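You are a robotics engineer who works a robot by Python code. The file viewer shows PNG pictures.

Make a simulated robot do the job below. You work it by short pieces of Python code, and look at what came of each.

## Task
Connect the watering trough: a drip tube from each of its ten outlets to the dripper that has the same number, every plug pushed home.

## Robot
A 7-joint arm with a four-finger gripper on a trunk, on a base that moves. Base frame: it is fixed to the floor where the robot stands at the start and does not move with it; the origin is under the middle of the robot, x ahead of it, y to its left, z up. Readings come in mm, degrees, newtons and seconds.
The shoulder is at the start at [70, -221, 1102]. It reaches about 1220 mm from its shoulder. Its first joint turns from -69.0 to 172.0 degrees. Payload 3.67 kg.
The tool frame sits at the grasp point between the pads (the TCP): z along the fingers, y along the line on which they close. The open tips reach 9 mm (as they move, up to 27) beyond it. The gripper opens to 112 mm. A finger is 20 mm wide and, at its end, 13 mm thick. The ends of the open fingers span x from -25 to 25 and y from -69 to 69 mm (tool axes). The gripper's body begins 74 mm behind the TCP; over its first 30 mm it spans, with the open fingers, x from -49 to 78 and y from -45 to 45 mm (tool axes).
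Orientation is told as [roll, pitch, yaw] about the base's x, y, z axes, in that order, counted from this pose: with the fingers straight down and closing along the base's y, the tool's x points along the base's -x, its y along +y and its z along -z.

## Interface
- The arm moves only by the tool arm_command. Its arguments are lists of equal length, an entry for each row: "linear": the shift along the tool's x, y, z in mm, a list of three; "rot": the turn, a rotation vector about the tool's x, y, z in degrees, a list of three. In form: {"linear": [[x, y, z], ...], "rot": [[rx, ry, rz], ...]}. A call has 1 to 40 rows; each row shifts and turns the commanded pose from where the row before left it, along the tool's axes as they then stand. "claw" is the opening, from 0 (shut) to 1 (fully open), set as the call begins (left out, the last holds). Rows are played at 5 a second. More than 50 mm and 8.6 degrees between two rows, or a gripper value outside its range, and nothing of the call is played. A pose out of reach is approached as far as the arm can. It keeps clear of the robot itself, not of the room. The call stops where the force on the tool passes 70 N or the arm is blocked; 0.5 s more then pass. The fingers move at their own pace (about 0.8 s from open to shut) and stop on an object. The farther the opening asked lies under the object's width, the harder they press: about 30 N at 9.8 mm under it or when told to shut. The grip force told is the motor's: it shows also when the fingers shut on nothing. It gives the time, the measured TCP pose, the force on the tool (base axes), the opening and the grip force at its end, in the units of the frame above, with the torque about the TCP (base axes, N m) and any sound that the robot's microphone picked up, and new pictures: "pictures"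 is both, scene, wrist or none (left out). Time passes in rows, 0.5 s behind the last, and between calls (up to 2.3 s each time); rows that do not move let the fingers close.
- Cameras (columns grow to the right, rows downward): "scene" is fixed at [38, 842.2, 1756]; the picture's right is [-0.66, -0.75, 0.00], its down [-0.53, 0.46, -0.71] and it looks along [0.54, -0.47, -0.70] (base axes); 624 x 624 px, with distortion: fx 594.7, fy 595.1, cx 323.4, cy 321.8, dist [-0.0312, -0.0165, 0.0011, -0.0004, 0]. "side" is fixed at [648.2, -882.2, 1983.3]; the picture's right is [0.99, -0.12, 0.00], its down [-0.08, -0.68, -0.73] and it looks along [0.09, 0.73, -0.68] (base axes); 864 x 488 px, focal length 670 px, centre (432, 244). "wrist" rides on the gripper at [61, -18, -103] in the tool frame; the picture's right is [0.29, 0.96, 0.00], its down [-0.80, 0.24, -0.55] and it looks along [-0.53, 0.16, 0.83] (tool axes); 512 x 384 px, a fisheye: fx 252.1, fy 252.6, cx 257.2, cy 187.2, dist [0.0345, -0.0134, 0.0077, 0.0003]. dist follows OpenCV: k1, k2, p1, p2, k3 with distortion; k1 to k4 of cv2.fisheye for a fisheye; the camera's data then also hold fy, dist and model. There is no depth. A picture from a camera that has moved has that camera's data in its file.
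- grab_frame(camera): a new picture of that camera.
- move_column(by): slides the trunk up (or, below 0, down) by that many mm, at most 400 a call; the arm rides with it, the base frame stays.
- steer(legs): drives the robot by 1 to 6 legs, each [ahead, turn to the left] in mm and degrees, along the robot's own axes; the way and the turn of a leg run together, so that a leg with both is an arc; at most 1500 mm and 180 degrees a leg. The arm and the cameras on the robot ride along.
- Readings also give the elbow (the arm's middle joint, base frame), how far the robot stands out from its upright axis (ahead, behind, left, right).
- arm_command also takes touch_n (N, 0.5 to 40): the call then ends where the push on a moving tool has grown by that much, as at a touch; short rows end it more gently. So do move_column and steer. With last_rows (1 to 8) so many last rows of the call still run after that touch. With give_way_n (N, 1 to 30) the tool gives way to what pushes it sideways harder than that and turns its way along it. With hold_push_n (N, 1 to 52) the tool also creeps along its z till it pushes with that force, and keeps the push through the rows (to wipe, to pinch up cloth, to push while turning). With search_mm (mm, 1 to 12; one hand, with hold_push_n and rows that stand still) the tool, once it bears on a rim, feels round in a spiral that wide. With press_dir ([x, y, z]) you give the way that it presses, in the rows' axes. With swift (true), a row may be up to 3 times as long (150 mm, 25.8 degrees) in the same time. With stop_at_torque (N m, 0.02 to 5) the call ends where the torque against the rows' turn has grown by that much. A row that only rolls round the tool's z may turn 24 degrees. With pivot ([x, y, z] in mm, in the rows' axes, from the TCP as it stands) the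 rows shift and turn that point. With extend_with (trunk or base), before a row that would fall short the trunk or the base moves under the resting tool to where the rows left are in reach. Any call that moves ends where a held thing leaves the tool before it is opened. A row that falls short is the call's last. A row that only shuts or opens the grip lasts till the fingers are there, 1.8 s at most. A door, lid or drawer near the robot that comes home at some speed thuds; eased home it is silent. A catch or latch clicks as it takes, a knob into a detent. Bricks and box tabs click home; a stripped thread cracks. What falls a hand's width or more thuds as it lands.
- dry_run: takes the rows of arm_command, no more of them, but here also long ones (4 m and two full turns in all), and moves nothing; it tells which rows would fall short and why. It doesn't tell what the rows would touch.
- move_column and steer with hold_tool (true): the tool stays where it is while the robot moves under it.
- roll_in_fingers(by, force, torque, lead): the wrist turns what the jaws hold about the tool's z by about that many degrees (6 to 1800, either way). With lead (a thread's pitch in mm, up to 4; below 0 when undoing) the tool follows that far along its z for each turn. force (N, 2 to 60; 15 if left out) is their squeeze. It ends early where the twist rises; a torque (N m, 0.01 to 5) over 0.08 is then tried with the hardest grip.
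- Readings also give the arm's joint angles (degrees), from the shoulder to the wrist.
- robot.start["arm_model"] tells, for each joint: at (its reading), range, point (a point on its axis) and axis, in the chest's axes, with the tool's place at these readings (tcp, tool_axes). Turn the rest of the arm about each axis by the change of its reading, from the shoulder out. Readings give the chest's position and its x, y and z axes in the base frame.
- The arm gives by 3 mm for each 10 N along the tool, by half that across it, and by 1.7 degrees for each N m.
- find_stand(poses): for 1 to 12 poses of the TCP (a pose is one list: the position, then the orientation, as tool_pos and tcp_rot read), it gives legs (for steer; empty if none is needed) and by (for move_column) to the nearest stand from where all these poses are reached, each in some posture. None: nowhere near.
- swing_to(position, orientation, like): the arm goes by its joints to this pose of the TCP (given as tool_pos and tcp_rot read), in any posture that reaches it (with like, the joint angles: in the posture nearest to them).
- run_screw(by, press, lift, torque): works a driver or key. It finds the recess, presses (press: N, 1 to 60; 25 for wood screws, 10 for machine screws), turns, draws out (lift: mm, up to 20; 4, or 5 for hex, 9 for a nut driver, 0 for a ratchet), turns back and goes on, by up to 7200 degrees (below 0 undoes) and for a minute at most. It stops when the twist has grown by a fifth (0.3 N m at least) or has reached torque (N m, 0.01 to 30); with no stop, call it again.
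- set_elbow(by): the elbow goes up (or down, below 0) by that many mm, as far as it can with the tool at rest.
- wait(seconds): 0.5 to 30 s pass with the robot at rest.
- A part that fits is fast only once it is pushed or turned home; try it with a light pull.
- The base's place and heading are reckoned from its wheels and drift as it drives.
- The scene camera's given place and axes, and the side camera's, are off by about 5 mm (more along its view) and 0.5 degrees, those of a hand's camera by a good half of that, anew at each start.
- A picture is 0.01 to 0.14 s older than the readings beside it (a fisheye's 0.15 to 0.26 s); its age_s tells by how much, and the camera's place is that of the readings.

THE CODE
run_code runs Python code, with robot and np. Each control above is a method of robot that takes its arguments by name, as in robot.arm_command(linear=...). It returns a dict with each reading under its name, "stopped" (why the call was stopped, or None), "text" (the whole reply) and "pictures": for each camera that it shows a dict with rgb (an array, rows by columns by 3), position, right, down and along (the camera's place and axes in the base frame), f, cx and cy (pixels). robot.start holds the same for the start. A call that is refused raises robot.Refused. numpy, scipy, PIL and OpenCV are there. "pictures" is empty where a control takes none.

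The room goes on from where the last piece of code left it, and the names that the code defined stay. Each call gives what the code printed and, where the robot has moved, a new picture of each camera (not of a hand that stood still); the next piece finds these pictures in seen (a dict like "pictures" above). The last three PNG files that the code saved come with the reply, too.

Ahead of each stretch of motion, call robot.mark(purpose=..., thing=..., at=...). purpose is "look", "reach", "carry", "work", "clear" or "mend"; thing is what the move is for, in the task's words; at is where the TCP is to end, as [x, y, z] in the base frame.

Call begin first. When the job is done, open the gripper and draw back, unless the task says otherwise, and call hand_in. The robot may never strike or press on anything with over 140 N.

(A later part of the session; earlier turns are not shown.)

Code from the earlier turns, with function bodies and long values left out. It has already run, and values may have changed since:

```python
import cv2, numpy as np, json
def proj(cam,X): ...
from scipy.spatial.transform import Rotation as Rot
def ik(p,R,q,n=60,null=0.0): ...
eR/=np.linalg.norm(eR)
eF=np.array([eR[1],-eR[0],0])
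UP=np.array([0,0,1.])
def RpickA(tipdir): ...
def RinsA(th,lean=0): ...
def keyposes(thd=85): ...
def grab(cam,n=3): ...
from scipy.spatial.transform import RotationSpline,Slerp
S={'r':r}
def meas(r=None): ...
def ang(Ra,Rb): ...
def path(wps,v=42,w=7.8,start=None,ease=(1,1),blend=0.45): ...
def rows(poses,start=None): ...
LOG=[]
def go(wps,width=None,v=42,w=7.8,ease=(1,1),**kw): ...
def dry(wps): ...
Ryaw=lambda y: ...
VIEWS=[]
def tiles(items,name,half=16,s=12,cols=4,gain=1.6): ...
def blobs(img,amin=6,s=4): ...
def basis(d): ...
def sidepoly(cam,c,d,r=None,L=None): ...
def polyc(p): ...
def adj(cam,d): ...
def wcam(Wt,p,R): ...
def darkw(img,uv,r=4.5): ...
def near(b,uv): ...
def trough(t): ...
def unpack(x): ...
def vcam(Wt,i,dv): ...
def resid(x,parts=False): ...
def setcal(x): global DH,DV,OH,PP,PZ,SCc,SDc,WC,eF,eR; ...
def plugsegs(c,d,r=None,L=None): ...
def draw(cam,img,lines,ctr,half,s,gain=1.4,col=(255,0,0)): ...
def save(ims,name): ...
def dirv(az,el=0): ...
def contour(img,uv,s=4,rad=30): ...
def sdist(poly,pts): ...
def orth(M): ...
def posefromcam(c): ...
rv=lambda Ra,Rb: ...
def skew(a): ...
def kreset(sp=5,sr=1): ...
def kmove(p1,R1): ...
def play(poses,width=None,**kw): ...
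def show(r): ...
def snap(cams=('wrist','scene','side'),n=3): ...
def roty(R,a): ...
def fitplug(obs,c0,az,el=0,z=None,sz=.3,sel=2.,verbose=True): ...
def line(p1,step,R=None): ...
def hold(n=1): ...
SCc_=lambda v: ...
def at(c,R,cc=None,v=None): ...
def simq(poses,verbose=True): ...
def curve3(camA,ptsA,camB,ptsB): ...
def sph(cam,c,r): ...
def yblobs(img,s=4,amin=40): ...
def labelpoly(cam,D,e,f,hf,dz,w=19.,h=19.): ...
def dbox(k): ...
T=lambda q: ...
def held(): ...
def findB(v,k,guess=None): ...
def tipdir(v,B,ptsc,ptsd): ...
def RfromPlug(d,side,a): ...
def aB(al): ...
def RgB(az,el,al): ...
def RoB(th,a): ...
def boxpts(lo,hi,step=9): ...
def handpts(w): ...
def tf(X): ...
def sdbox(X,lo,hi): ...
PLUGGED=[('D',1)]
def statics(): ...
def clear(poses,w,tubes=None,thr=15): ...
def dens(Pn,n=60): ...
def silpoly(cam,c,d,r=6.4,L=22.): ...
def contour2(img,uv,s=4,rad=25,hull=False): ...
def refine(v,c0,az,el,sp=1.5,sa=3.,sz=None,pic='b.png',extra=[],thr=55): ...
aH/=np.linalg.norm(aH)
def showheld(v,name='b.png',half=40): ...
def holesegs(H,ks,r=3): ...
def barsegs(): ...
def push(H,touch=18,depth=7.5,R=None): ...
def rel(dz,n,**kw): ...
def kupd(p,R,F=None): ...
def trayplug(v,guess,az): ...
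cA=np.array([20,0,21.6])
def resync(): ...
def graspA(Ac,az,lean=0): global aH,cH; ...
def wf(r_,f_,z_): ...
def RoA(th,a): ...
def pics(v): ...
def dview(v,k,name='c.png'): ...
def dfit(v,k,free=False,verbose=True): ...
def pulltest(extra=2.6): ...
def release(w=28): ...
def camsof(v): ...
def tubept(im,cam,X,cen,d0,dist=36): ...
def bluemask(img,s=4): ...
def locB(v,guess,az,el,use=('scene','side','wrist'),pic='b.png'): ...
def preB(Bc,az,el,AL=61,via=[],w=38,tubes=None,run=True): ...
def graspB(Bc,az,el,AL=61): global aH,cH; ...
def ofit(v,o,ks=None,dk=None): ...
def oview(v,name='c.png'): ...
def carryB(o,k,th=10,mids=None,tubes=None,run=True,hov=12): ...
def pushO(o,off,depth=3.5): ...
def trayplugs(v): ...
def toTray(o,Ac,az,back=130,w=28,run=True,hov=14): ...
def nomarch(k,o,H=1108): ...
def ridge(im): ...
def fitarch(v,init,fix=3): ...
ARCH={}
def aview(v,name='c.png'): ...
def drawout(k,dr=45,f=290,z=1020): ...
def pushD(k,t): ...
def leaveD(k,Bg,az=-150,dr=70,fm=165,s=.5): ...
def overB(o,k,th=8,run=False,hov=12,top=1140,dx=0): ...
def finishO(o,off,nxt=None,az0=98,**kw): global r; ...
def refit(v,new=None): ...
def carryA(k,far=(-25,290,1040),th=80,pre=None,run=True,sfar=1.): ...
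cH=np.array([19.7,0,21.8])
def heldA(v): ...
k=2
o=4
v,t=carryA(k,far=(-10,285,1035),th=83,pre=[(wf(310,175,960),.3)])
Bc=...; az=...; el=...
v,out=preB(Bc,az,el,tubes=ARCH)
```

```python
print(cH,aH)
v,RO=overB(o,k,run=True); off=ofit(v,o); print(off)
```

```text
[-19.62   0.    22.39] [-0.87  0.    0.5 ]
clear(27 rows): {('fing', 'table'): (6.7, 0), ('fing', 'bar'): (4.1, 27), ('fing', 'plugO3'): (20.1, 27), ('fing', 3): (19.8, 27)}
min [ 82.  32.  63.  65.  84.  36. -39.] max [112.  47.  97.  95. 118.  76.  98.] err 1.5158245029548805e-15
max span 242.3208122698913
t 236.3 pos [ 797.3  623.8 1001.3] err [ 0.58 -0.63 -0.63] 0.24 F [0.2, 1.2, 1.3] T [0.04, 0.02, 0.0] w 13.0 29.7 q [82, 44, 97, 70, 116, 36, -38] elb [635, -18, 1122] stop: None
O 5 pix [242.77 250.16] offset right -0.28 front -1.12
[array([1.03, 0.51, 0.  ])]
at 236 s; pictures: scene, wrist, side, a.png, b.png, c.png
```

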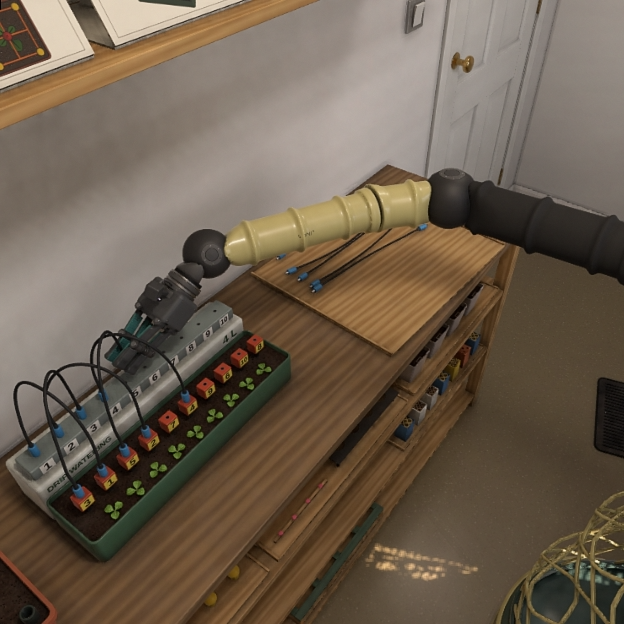

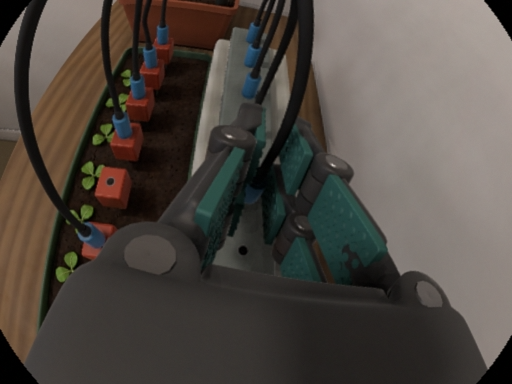

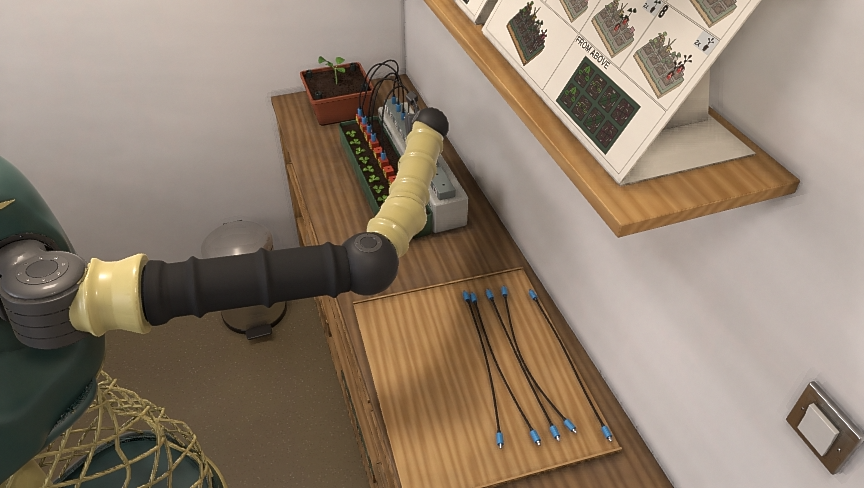

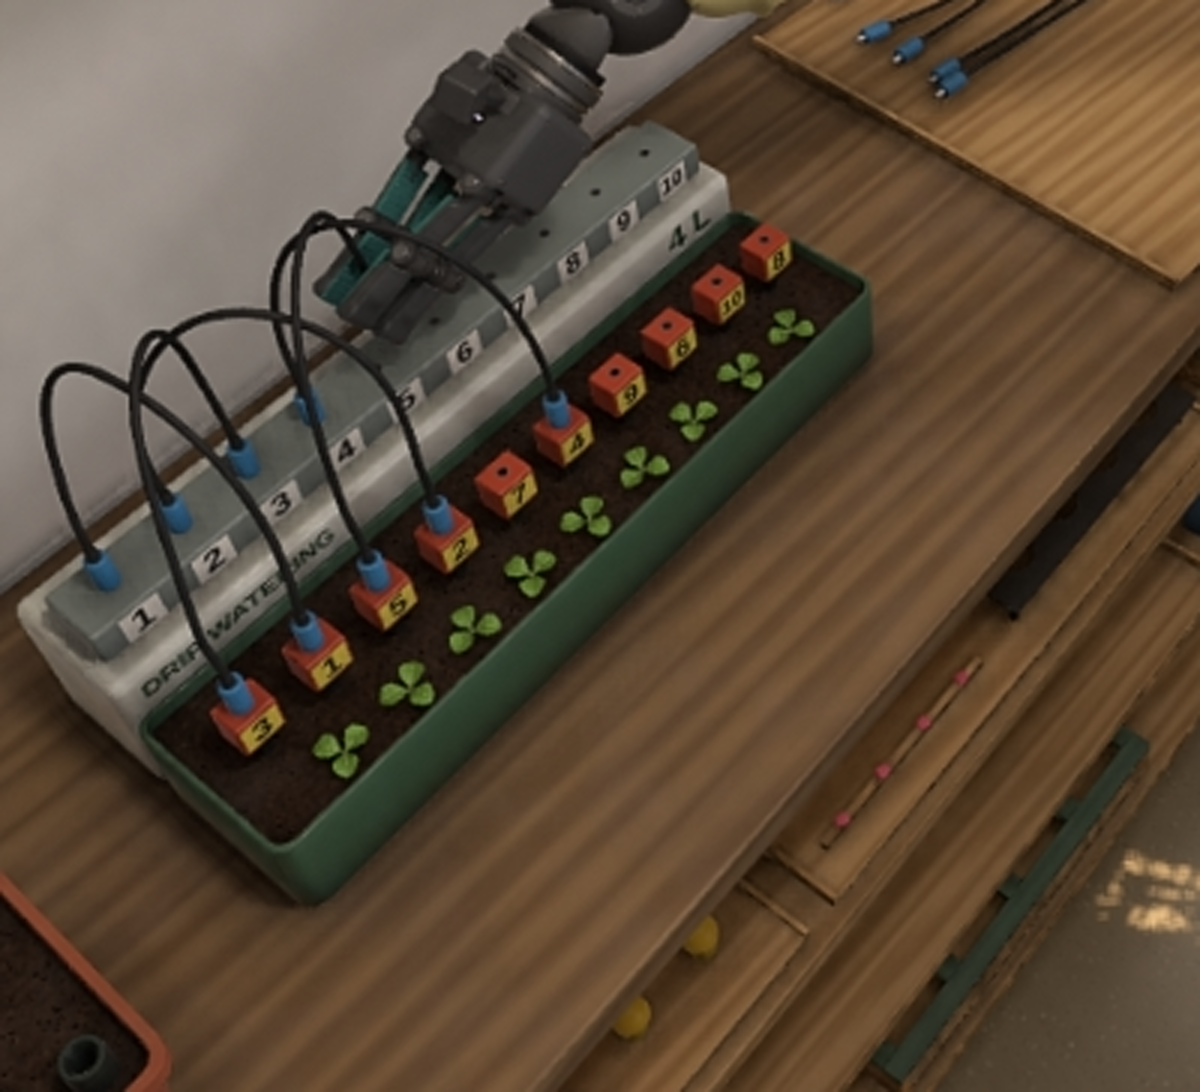

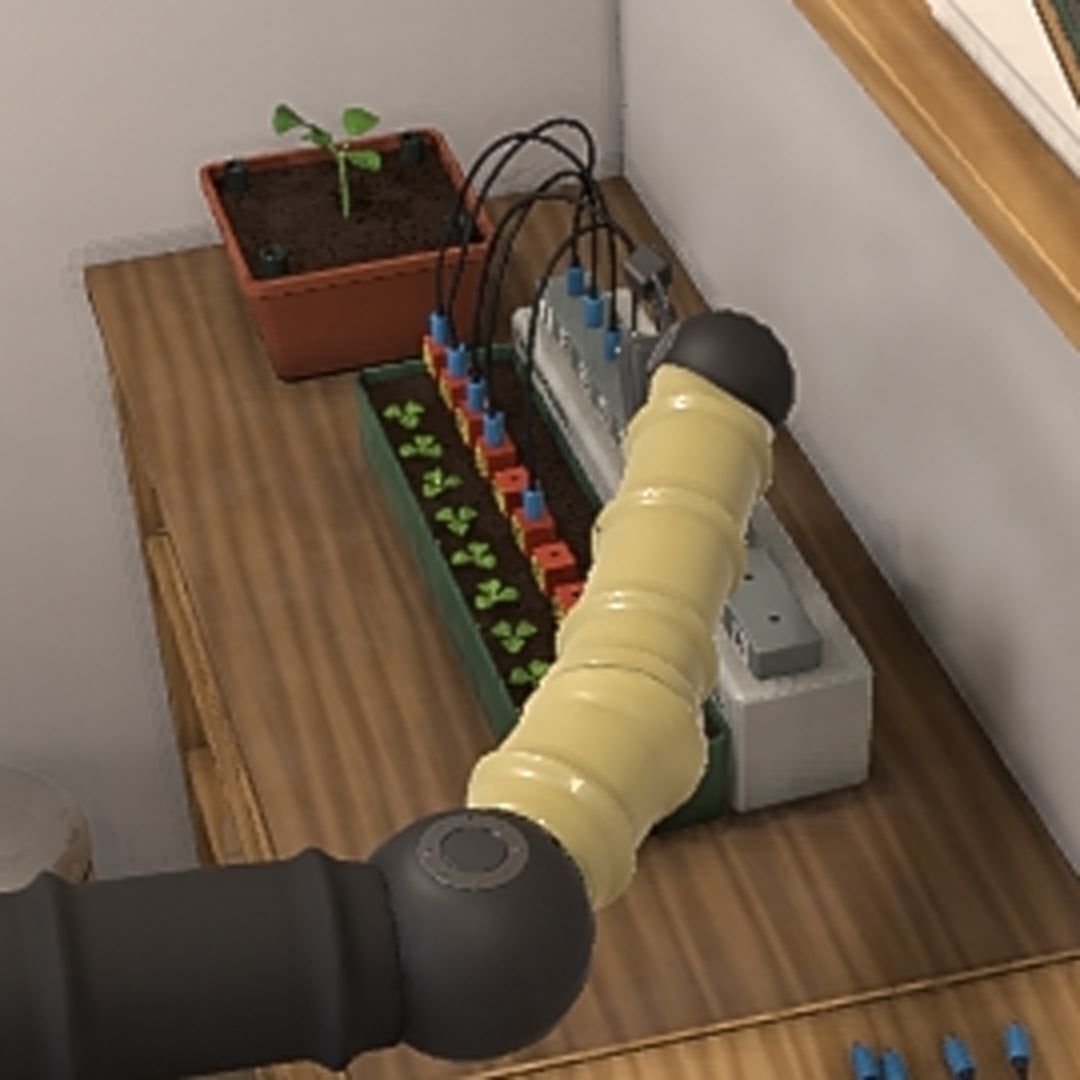

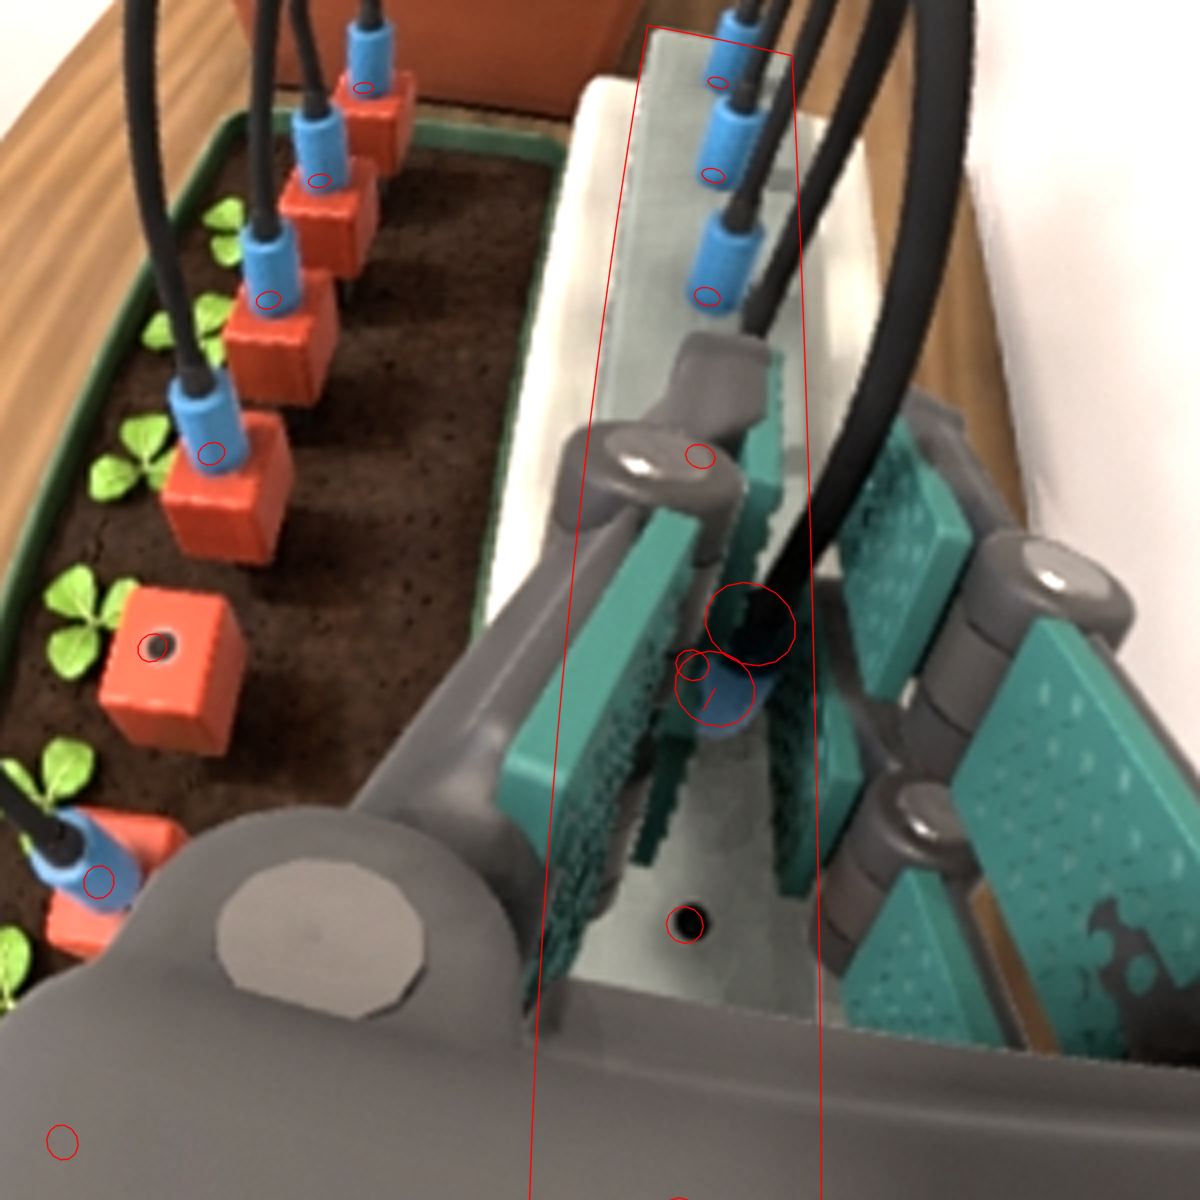

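```python
import inspect
print([ (j['range']) for j in robot.start['arm_model']['joints']] if 'joints' in robot.start['arm_model'] else robot.start['arm_model'])
print(eR,eF,tf(np.array([857,135,835.])),tf(np.array([850,-245,835.])))
from PIL import Image
v=snap()
print(v.keys() if isinstance(v,dict) else type(v))
Image.fromarray(seen['side']['rgb'][270:470,440:640]).resize((1200,1200),Image.BICUBIC).save('a.png')
Image.fromarray(seen['scene']['rgb'][235:305,270:370]).resize((1200,840),Image.BICUBIC).save('b.png')
```

```text
{'at': [123.14, -8.57, 104.53, 105.49, 123.79, 88.97, -61.98], 'range': [[-66.0, 170.0], [-23.0, 147.0], [-147.0, 147.0], [2.0, 144.0], [-164.0, 164.0], [-115.0, 115.0], [-172.0, 172.0]], 'point': [[69.8, -136.1, 0.1], [69.8, -221.5, 0.1], [199.0, -198.2, 84.5], [490.9, -109.0, 286.1], [445.4, 41.2, 303.6], [292.1, 329.3, 297.7], [292.1, 329.3, 242.7]], 'axis': [[0.0, -1.0, 0.0], [0.5469, 0.0, -0.8372], [0.8279, 0.149, 0.5408], [-0.4981, -0.248, 0.8309], [-0.4697, 0.8826, -0.0181], [-0.8828, -0.4698, -0.0002], [0.0002, 0.0, -1.0]], 'slides': [False, False, False, False, False, False, False], 'tcp': [292.1, 329.3, 76.2], 'tool_axes': [[-1.0, 0.0, -0.0002], [0.0, 1.0, 0.0], [0.0002, 0.0, -1.0]]}
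[ 0.21 -0.98  0.  ] [-0.98 -0.21  0.  ] [489.6  -55.64 835.  ] [859.38  32.2  835.  ]
dict_keys(['wrist', 'scene', 'side', 'meas', 'w', 'F', 'est', 'wc'])
at 236 s; pictures: a.png, b.png
```

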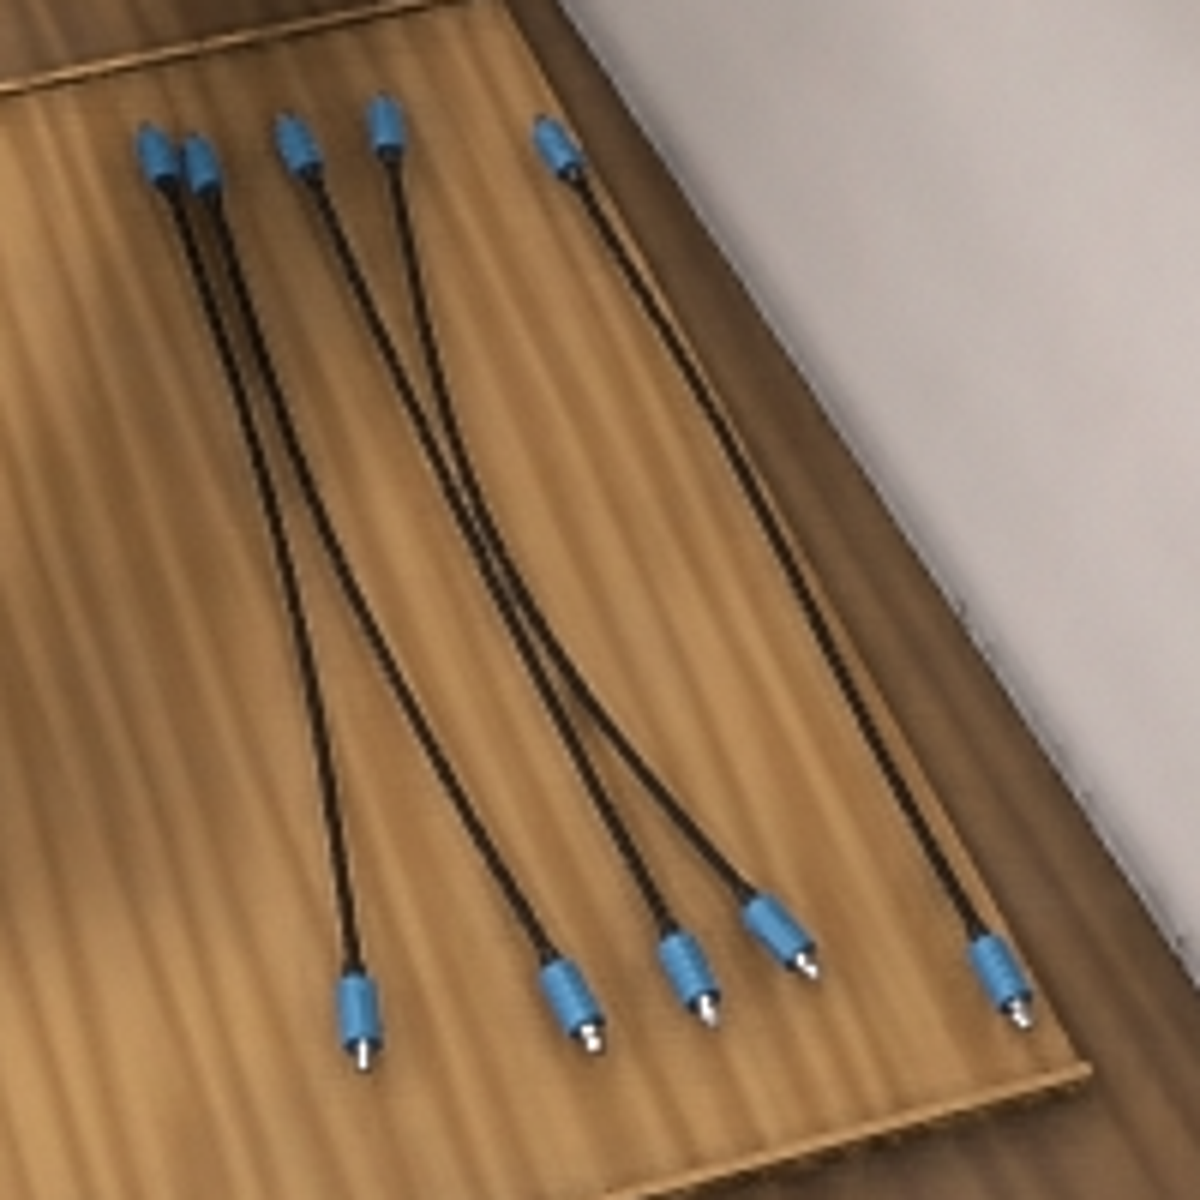

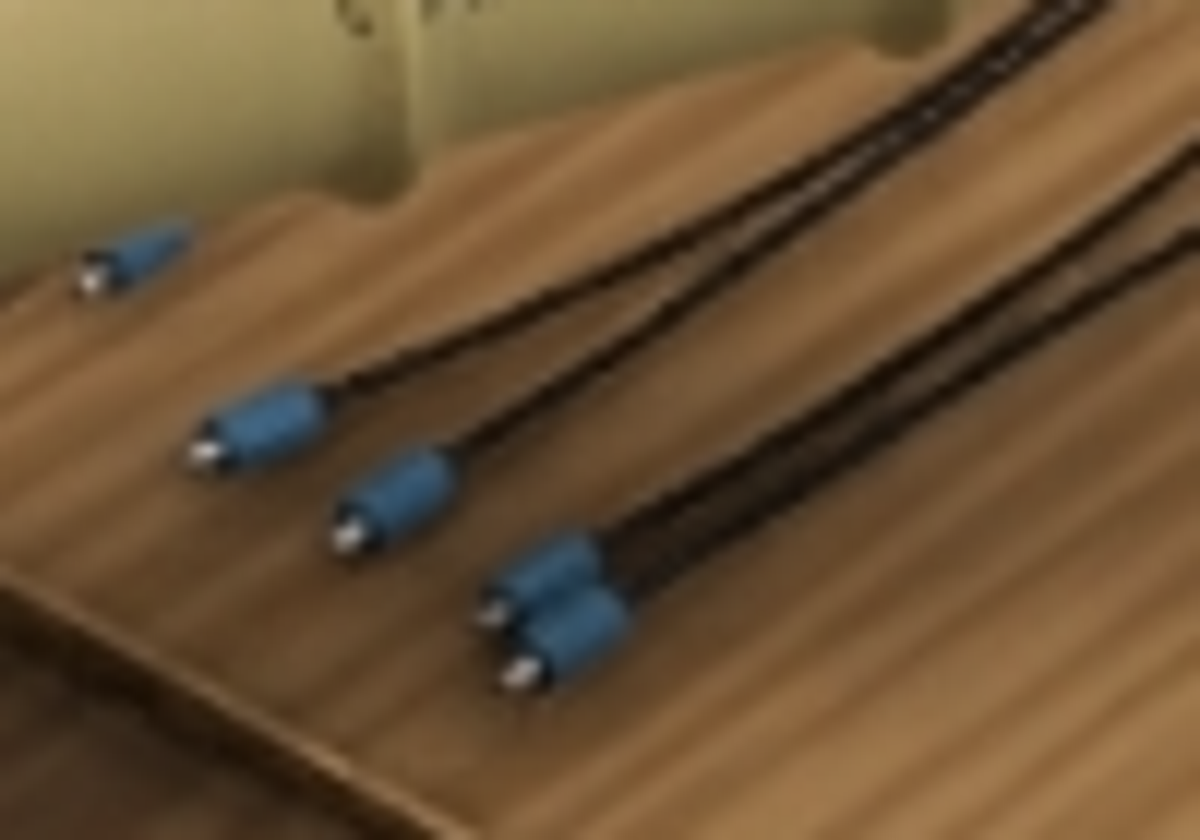

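```python
v=VIEWS[-1]
Af,azf=trayplug(v,(850,-245),-95);print('far',Af,azf)
print(cA)
def qs(poses,q0=None):
    r=S['r'];Rc=np.array(r['chest axes']).T;pc=np.array(r['chest position']);q=np.array(r['joint angles']) if q0 is None else q0;Q=[]
    for p,R in poses:
        q,e=ik(Rc.T@(p-pc),Rc.T@R,q,n=12,null=0.05);Q.append(np.r_[q,e])
    return np.array(Q)
def atA(c,R): return (np.array(c,float)-R@cA,R)
RA=lambda az:RpickA(dirv(az))
w1=[(S['p']-110*S['R'][:,2],S['R']),atA((857,135,900),RA(98)),atA((857,135,835),RA(98))]
print('near',qs(path(w1))[-1].round())
for azs in ([98,30,-40,azf],[98,160,220,azf]):
    w2=[(S['p']-110*S['R'][:,2],S['R'])]+[atA((850,y,z),RA(a)) for y,z,a in zip((200,50,-100,-245),(1000,980,950,835),azs)]
    print(azs,qs(path(w2))[[-20,-10,-1]].round())
for p_,R_,r_ in LOG:
    if abs(p_[2]-857)<3 and p_[1]<200: print(p_.round(),np.round(r_['joint angles']),r_['grip_width'])
```

```text
plug [ 855.85 -235.46  833.94  -98.     -0.  ] res 0.31 67
far [ 855.85 -235.46  833.94] -98.00237905830696
[20.   0.  21.6]
near [ 95.  74.  73.  88.  92.  78. -37.   0.]
[98, 30, -40, np.float64(-98.00237905830696)] [[111.  80.  72.  94.  94.  92.  18.   0.]
 [112.  94.  72.  97.  89.  94.  86.   0.]
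 [105. 102.  69.  91.  87.  83. 135.   0.]]
[98, 160, 220, np.float64(-98.00237905830696)] [[ 107.   73.   75.   88.   95.   92.  -60.    0.]
 [ 111.   88.   71.   92.   91.   93. -147.    0.]
 [ 100.  102.   72.   91.   88.   82. -172.    1.]]
[643. -39. 854.] [  99.  102.   70.  128.   74.   81. -102.] 27.6
[642. -39. 858.] [  99.  102.   70.  128.   75.   81. -102.] 13.2
[639.  73. 856.] [ 94.  88.  74. 122.  84.  80. -20.] 27.6
[639.  74. 856.] [ 94.  88.  74. 122.  84.  80. -20.] 12.7
[676.  84. 856.] [103.  85.  64. 117.  85.  78. -18.] 28.1
[677.  84. 856.] [103.  85.  64. 117.  85.  78. -19.] 12.6
[717.  89. 856.] [ 89.  84.  80. 111.  86.  80. -26.] 27.9
[717.  89. 857.] [ 89.  84.  80. 111.  86.  80. -26.] 12.6
[752.  94. 856.] [106.  81.  62. 106.  89.  77. -24.] 27.9
[752.  94. 856.] [106.  81.  62. 106.  89.  77. -24.] 13.0
at 236 s; pictures: none, as the robot has not moved
```

```python
RZ=np.diag([-1.,-1,1]);cF=cA*[-1,1,1]
def RpickF(az): return RpickA(dirv(az))@RZ
def toTrayF(Ac,az,back=110,w=30,run=True,hov=14):
    Rg=RpickF(az);pg=np.r_[Ac[:2],834.6]-Rg@cF
    Rm=Slerp([0,1],Rot.from_matrix([S['R'],Rg]));p1=S['p']-back*S['R'][:,2]
    wps=[(S['p']-35*S['R'][:,2],S['R'],24),(p1,S['R']),((p1*.62+pg*.38)*[1,1,0]+[0,0,1030],Rm(.5).as_matrix()),(pg+[0,10,70],Rg),(pg+[0,0,hov],Rg,22)]
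    clear(path(wps),w);simq(path(wps))
    if not run:dry(wps);return
    robot.mark(purpose='reach',thing='next drip tube on the tray',at=[float(t) for t in pg])
    r=go(wps,width=w);v=snap();pics(v)
    A2,az,el=refine(v,np.r_[Ac[:2],834.6],az,0,sz=.7,sa=1.5,pic='c.png');print('in tool',S['R'].T@(A2-S['p']));return v,A2,az
toTrayF(Af,azf,run=False)
n0=len(PLUGGED)
finishO(o,off[0])
if len(PLUGGED)>n0:
    v,Ac,az=toTrayF(Af,azf)
    refit(v,(k,o))
```

```text
clear(26 rows): {}
min [ 82.  45.  78.  70.  89.  36. -44.] max [100. 101.  98.  96. 117.  88. -24.] err 1.5158245029548805e-15
every row is in reach
t 239.5 pos [795.  636.5 982.4] err [-0.2  -0.19  5.96] 0.61 F [2.3, 3.8, 13.3] T [0.25, -0.12, -0.02] w 13.0 29.7 q [80, 42, 98, 68, 117, 34, -40] elb [631, -3, 1110] stop: None
    heard: snap
plug centre: right -0.0 front 0.0 up 9.5 F right -3.2 front -3.1 up 13.3
t 240.3 pos [795.3 637.  982.5] err [ 0.1   0.31 -2.9 ] 0.06 F [1.4, 1.9, -2.7] T [0.12, 0.01, 0.0] w 13.0 29.6 q [81, 42, 98, 68, 117, 35, -40] elb [633, 0, 1109] stop: None
pull 2.7 N, rose 0.1
t 241.8 pos [794.3 638.4 983. ] err [-0.88  1.74 -2.34] 0.09 F [-0.6, 0.2, 0.4] T [0.01, 0.03, 0.0] w 27.7 0.0 q [81, 42, 97, 68, 117, 35, -39] elb [630, -1, 1112] stop: None
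    mean force: [0.5, -0.1, 0.26]
clear(26 rows): {('fing', 'bar'): (3.1, 0), ('fing', 'plugO4'): (7.9, 0)}
min [ 81.  43.  77.  69.  89.  35. -44.] max [100. 101.  98.  96. 117.  88. -24.] err 1.5158245029548805e-15
t 248.0 pos [ 858.5 -216.5  872.2] err [-0.14 -0.84  2.  ] 0.25 F [-0.6, -1.0, -1.0] T [-0.01, 0.01, -0.01] w 30.0 0.0 q [94, 102, 80, 95, 87, 84, -41] elb [452, -480, 1161] stop: None
refined [ 853.22 -233.5   834.45  -97.51   -0.41   -0.07] shift [-2.63  1.96 -0.15] res 0.26
in tool [-18.46  -2.6   37.69]
at 248 s; pictures: scene, wrist, side, a.png, b.png, c.png
```

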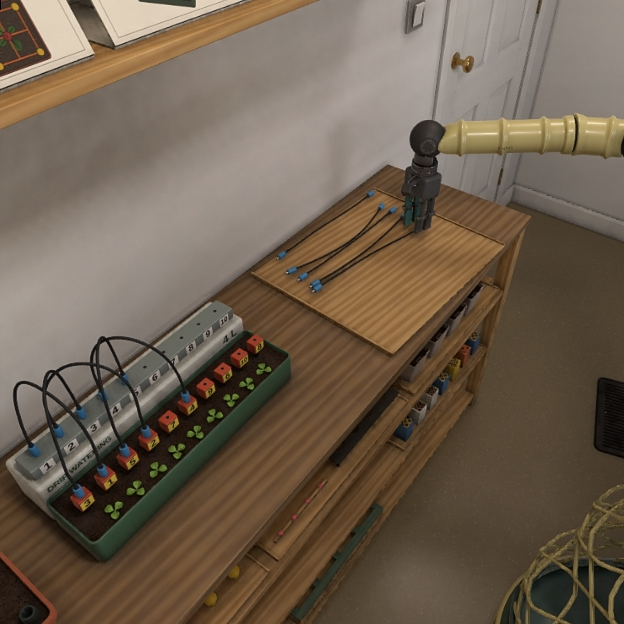

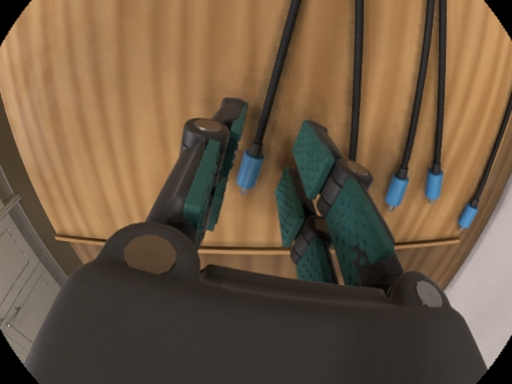

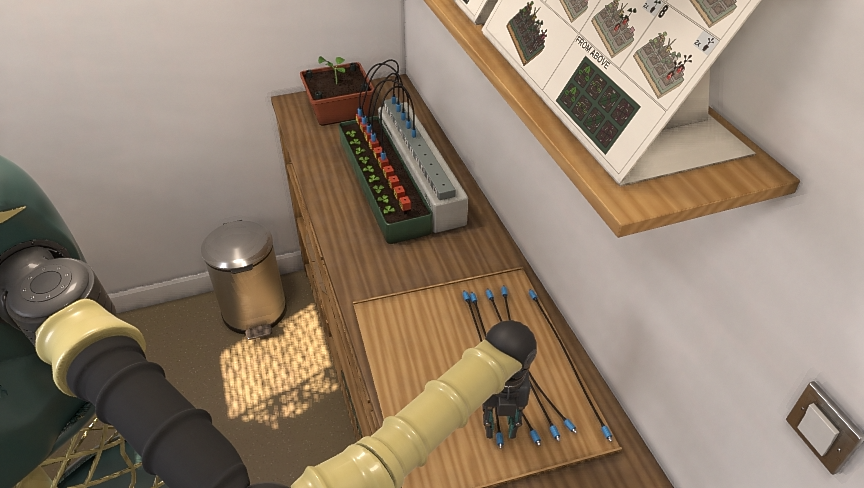

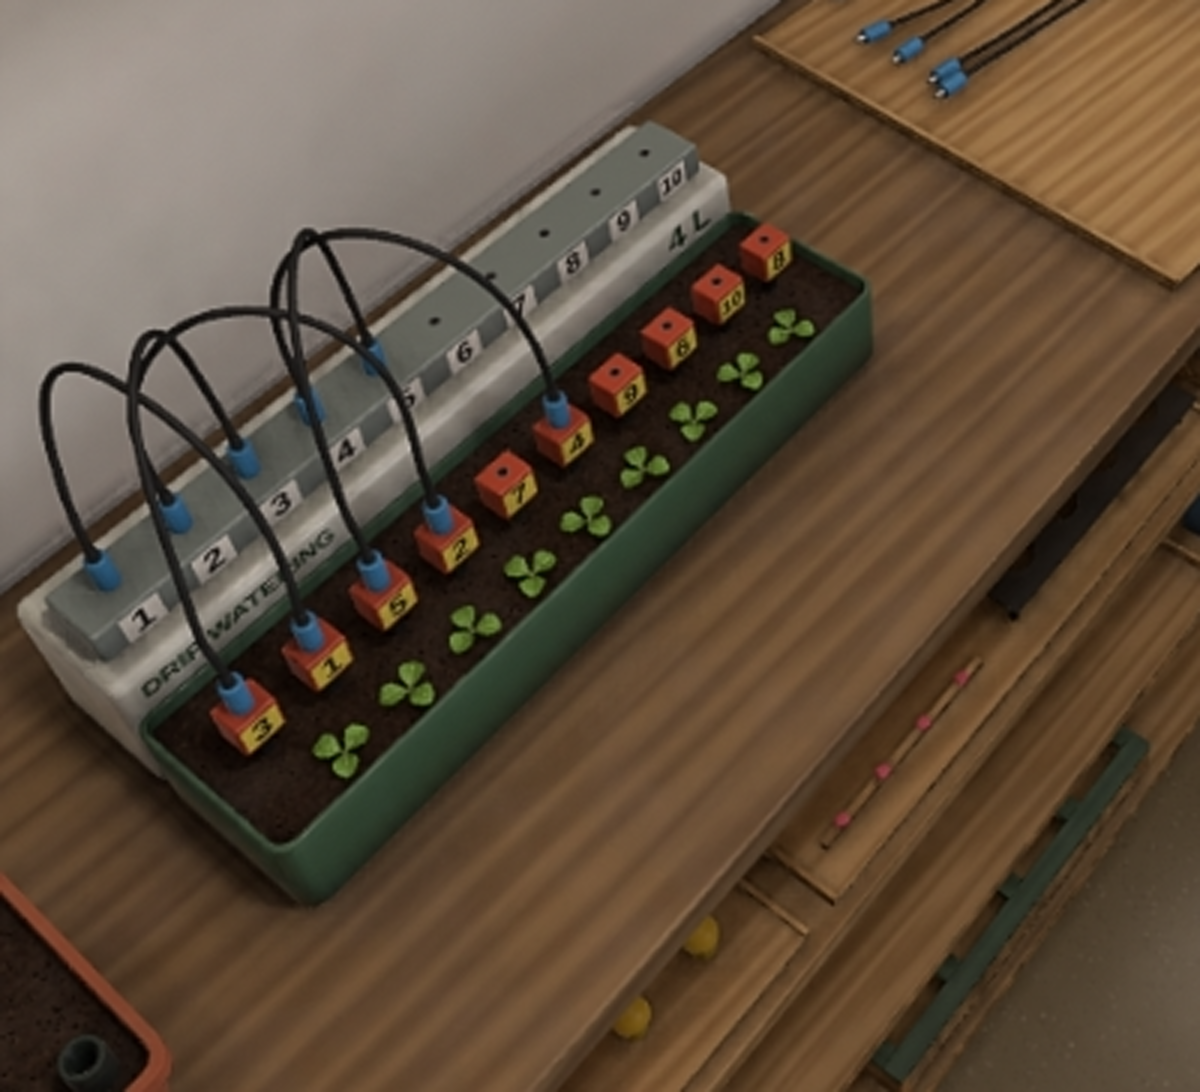

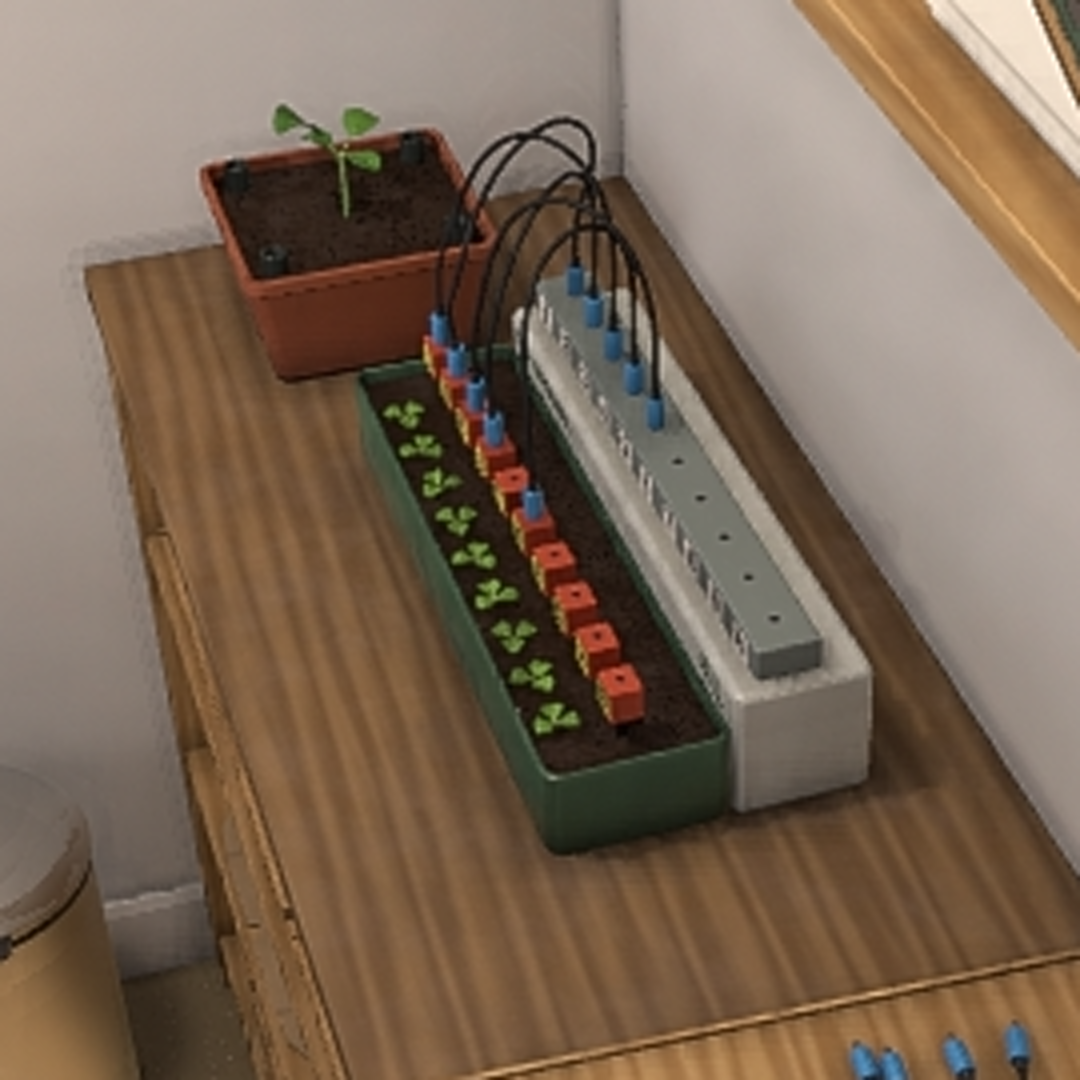

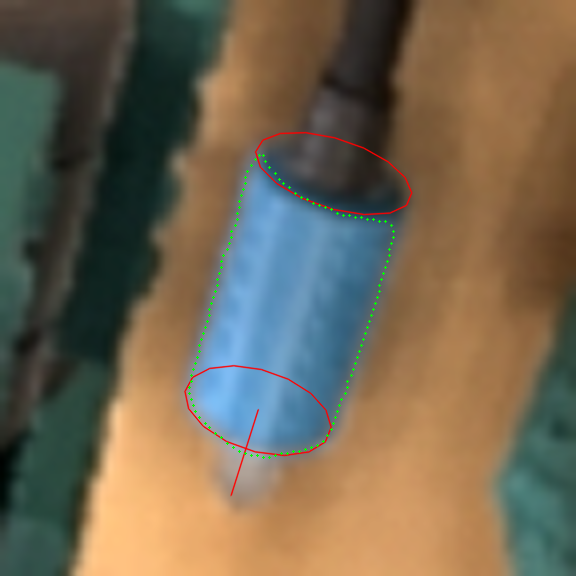

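```python
def graspF(Ac,az):
    global cH,aH
    Rg=RpickF(az);pg=np.r_[Ac[:2],834.6]-Rg@cF
    r=play(line(pg,5,Rg),width=None)
    v=snap(('wrist',));A2,az2,el2=refine(v,np.r_[Ac[:2],834.6],az,0,sz=.7,sa=1.,pic=None)
    cH=S['R'].T@(A2-S['p']);aH=S['R'].T@dirv(az2,0);print('in tool',cH,aH)
    r=play(hold(1),width=0)
    cH[1]=0;aH[1]=0;aH/=np.linalg.norm(aH)
    v2=snap(('wrist',))
    save([draw(WC,vv['wrist']['rgb'],plugsegs(cH,aH,6.2,22.4),proj(WC,cH),36,8,gain=1.8) for vv in(v,v2)],'b.png')
graspF(Ac,az)
k=7;o=5
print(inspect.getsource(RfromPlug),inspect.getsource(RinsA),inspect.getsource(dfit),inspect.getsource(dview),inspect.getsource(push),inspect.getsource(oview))
def Rtip(az,el):
    d=dirv(az,el);y=RpickF(az)[:,1];return RfromPlug(d,y,aH)
azF=np.degrees(np.arctan2(eF[1],eF[0]));print('azF',azF)
RD=RfromPlug(-UP,-RinsA(83)[:,1],aH);print(RD)
wpsF=[at(held()+[-12,-4,50],S['R'],v=25),at(wf(745,185,975),Rtip(-125,-8)),at(wf(560,268,1020),Rtip(-158,-18)),at(wf(350,280,1035),Rtip(-172,-45)),at(wf(165,235,1020),Slerp([0,1],Rot.from_matrix([Rtip(-172,-45),RD]))(.75).as_matrix()),at(DH[k]+45*eF+[0,0,41],RD),at(DH[k]+[0,0,29],RD,v=18)]
ps=path(wpsF,v=36);clear(ps+[at(DH[k]+[0,0,11],RD)],13,ARCH);print(qs(ps)[::3].round());dry(wpsF)
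```

```text
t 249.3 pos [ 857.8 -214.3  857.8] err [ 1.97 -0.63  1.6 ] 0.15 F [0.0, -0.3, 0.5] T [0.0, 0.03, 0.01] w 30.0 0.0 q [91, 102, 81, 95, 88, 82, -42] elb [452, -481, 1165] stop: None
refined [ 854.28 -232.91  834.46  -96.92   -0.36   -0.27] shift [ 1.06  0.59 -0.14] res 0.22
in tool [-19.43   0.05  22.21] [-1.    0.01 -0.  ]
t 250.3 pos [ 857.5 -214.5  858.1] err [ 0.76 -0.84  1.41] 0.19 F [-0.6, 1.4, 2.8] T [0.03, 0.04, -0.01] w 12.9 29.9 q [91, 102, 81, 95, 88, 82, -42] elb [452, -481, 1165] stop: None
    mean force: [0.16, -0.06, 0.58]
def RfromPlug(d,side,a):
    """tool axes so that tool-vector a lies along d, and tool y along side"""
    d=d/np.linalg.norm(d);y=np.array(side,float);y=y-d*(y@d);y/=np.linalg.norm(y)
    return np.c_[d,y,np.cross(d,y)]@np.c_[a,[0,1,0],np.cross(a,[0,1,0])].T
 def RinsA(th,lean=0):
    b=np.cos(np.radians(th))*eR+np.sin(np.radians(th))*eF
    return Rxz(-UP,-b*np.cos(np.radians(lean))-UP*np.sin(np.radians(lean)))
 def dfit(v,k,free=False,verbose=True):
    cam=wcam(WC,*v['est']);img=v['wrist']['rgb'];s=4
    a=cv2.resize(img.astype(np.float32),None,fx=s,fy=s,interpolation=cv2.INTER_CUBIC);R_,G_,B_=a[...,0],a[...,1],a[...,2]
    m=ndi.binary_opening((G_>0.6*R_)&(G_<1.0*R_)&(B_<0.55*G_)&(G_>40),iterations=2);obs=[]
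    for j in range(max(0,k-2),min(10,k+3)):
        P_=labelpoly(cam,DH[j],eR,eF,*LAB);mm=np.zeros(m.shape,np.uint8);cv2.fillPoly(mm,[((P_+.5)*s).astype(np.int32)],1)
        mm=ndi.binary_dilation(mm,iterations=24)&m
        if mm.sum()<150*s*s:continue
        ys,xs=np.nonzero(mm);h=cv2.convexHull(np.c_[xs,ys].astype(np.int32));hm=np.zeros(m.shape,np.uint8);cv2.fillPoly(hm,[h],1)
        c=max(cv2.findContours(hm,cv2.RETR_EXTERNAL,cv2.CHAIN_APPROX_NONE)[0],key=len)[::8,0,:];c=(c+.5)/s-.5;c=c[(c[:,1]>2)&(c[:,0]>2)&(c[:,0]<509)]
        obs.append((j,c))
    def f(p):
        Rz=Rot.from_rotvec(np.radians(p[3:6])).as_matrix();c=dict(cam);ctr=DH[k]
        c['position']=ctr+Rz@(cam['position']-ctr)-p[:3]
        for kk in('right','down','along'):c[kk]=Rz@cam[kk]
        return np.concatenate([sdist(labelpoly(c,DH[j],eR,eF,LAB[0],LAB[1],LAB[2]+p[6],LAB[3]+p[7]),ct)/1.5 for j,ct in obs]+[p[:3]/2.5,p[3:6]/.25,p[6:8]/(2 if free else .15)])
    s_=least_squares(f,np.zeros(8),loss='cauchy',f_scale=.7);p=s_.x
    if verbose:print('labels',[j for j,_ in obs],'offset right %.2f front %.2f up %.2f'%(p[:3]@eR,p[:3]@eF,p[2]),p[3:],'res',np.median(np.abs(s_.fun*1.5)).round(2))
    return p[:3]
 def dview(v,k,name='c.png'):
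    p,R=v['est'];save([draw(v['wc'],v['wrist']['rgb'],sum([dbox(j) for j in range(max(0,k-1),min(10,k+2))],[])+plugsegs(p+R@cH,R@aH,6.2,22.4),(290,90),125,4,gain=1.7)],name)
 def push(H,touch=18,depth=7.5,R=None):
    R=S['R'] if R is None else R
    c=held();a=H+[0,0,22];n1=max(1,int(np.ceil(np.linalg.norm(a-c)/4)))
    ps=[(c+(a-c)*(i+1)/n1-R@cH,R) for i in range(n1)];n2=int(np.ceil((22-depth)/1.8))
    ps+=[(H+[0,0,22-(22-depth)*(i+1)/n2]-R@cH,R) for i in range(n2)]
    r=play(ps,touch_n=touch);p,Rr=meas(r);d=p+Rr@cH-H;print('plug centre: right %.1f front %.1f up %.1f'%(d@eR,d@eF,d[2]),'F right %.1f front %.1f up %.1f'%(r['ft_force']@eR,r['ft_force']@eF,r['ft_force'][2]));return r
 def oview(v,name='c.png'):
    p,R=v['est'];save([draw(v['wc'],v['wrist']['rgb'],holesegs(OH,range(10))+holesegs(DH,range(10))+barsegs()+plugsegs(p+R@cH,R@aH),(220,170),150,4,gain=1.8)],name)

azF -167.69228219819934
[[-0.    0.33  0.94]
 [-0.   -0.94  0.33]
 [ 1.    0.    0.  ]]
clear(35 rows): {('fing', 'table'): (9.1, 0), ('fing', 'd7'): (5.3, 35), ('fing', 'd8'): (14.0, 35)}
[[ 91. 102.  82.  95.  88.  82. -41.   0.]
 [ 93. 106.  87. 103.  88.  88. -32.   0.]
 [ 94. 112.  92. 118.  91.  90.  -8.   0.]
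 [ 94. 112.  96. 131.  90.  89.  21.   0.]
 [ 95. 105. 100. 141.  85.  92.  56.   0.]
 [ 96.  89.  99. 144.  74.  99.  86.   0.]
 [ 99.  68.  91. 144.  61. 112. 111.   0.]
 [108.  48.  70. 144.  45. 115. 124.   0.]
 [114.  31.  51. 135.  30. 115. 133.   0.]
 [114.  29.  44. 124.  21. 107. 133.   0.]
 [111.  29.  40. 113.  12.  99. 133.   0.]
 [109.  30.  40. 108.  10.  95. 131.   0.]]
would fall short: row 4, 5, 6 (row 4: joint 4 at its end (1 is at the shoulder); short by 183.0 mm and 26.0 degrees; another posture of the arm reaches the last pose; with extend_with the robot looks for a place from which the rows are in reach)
at 250 s; pictures: scene, wrist, side, b.png
```

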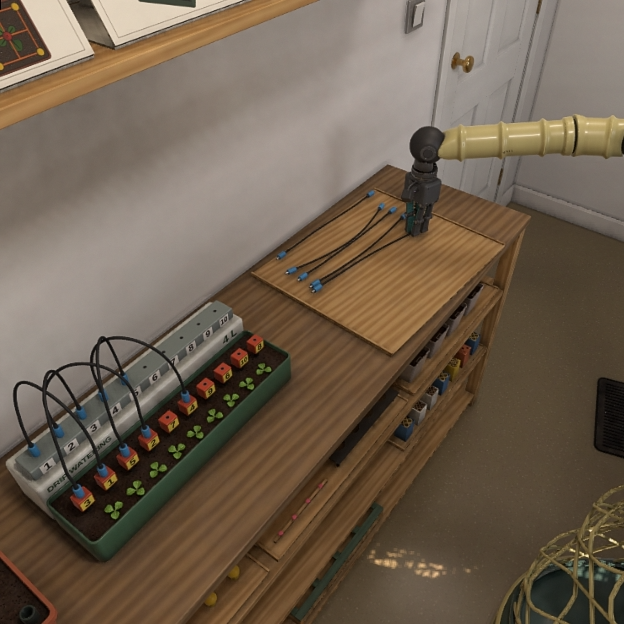

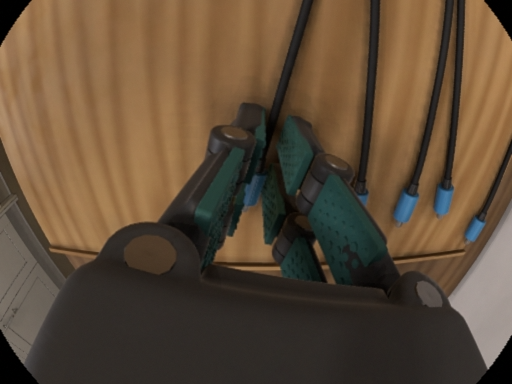

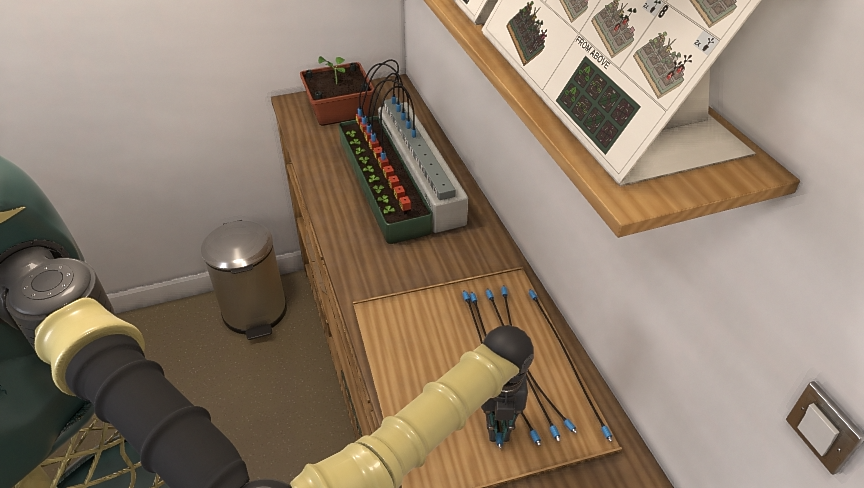

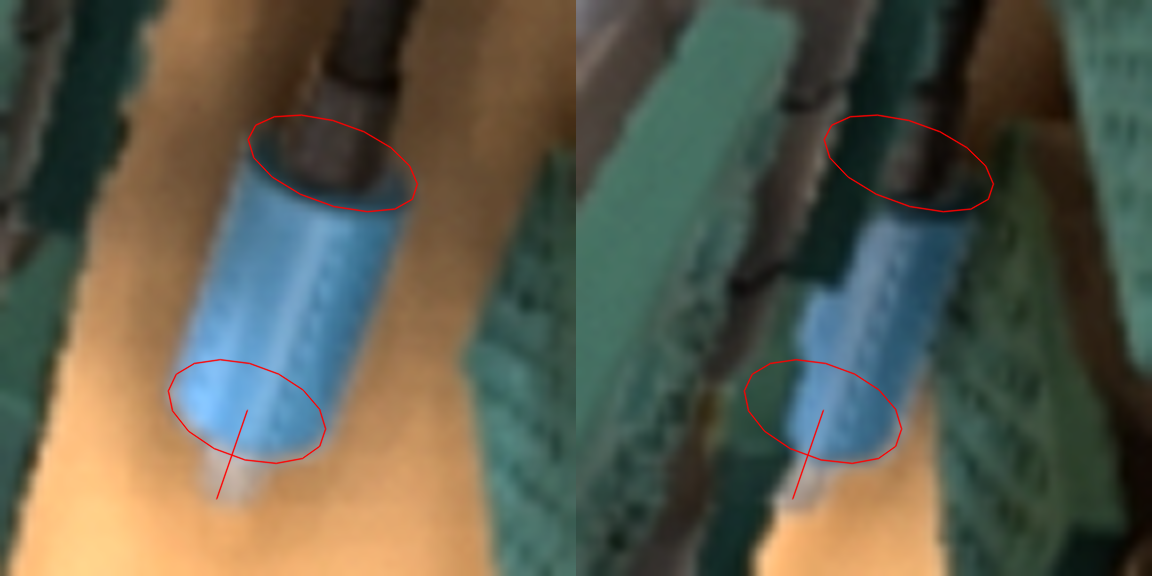

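```python
def planF(th=85):
    RD=RfromPlug(-UP,-RinsA(th)[:,1],aH);R3=Rtip(-172,-14)
    return RD,[at(held()+[-12,-4,50],S['R'],v=25),at(wf(750,160,985),Rtip(-123,-2)),at(wf(560,232,1055),Rtip(-155,-3)),at(wf(350,235,1050),R3),at(wf(175,165,1015),Slerp([0,1],Rot.from_matrix([R3,RD]))(.55).as_matrix()),at(DH[k]+42*eF+4*eR+[0,0,43],RD),at(DH[k]+[0,0,29],RD,v=18)]
RD,wpsF=planF()
ps=path(wpsF,v=36);clear(ps+[at(DH[k]+[0,0,11],RD)],13,ARCH);print(qs(ps)[::2].round());dry(wpsF)
L_,Q_=rows(ps[:40]);print(robot.dry_run(linear=L_,rot=Q_)['text'])
```

```text
clear(34 rows): {('fing', 'table'): (9.1, 0), ('fing', 'd7'): (5.3, 34), ('fing', 'd8'): (14.4, 34)}
[[ 91. 102.  82.  95.  88.  82. -41.   0.]
 [ 92. 104.  85.  99.  88.  88. -39.   0.]
 [ 93. 106.  89. 107.  89.  92. -24.   0.]
 [ 94. 108.  93. 115.  91.  95.  -8.   0.]
 [ 94. 107.  97. 121.  93.  98.  11.   0.]
 [ 94. 103. 100. 126.  95. 100.  31.   0.]
 [ 95.  96. 102. 129.  97. 103.  51.   0.]
 [ 97.  89. 101. 131.  96. 103.  68.   0.]
 [ 99.  80.  98. 132.  93. 102.  83.   0.]
 [102.  71.  94. 131.  89. 101.  96.   0.]
 [104.  63.  87. 131.  78. 100. 104.   0.]
 [106.  54.  79. 130.  61. 100. 110.   0.]
 [107.  46.  71. 128.  45. 101. 114.   0.]
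 [106.  41.  62. 123.  28. 102. 118.   0.]
 [104.  36.  54. 116.  11. 102. 121.   0.]
 [102.  35.  52. 110.   5. 100. 122.   0.]
 [101.  36.  52. 107.   4.  98. 122.   0.]]
every row is in reach
every row is in reach
at 250 s; pictures: scene, wrist, side
```

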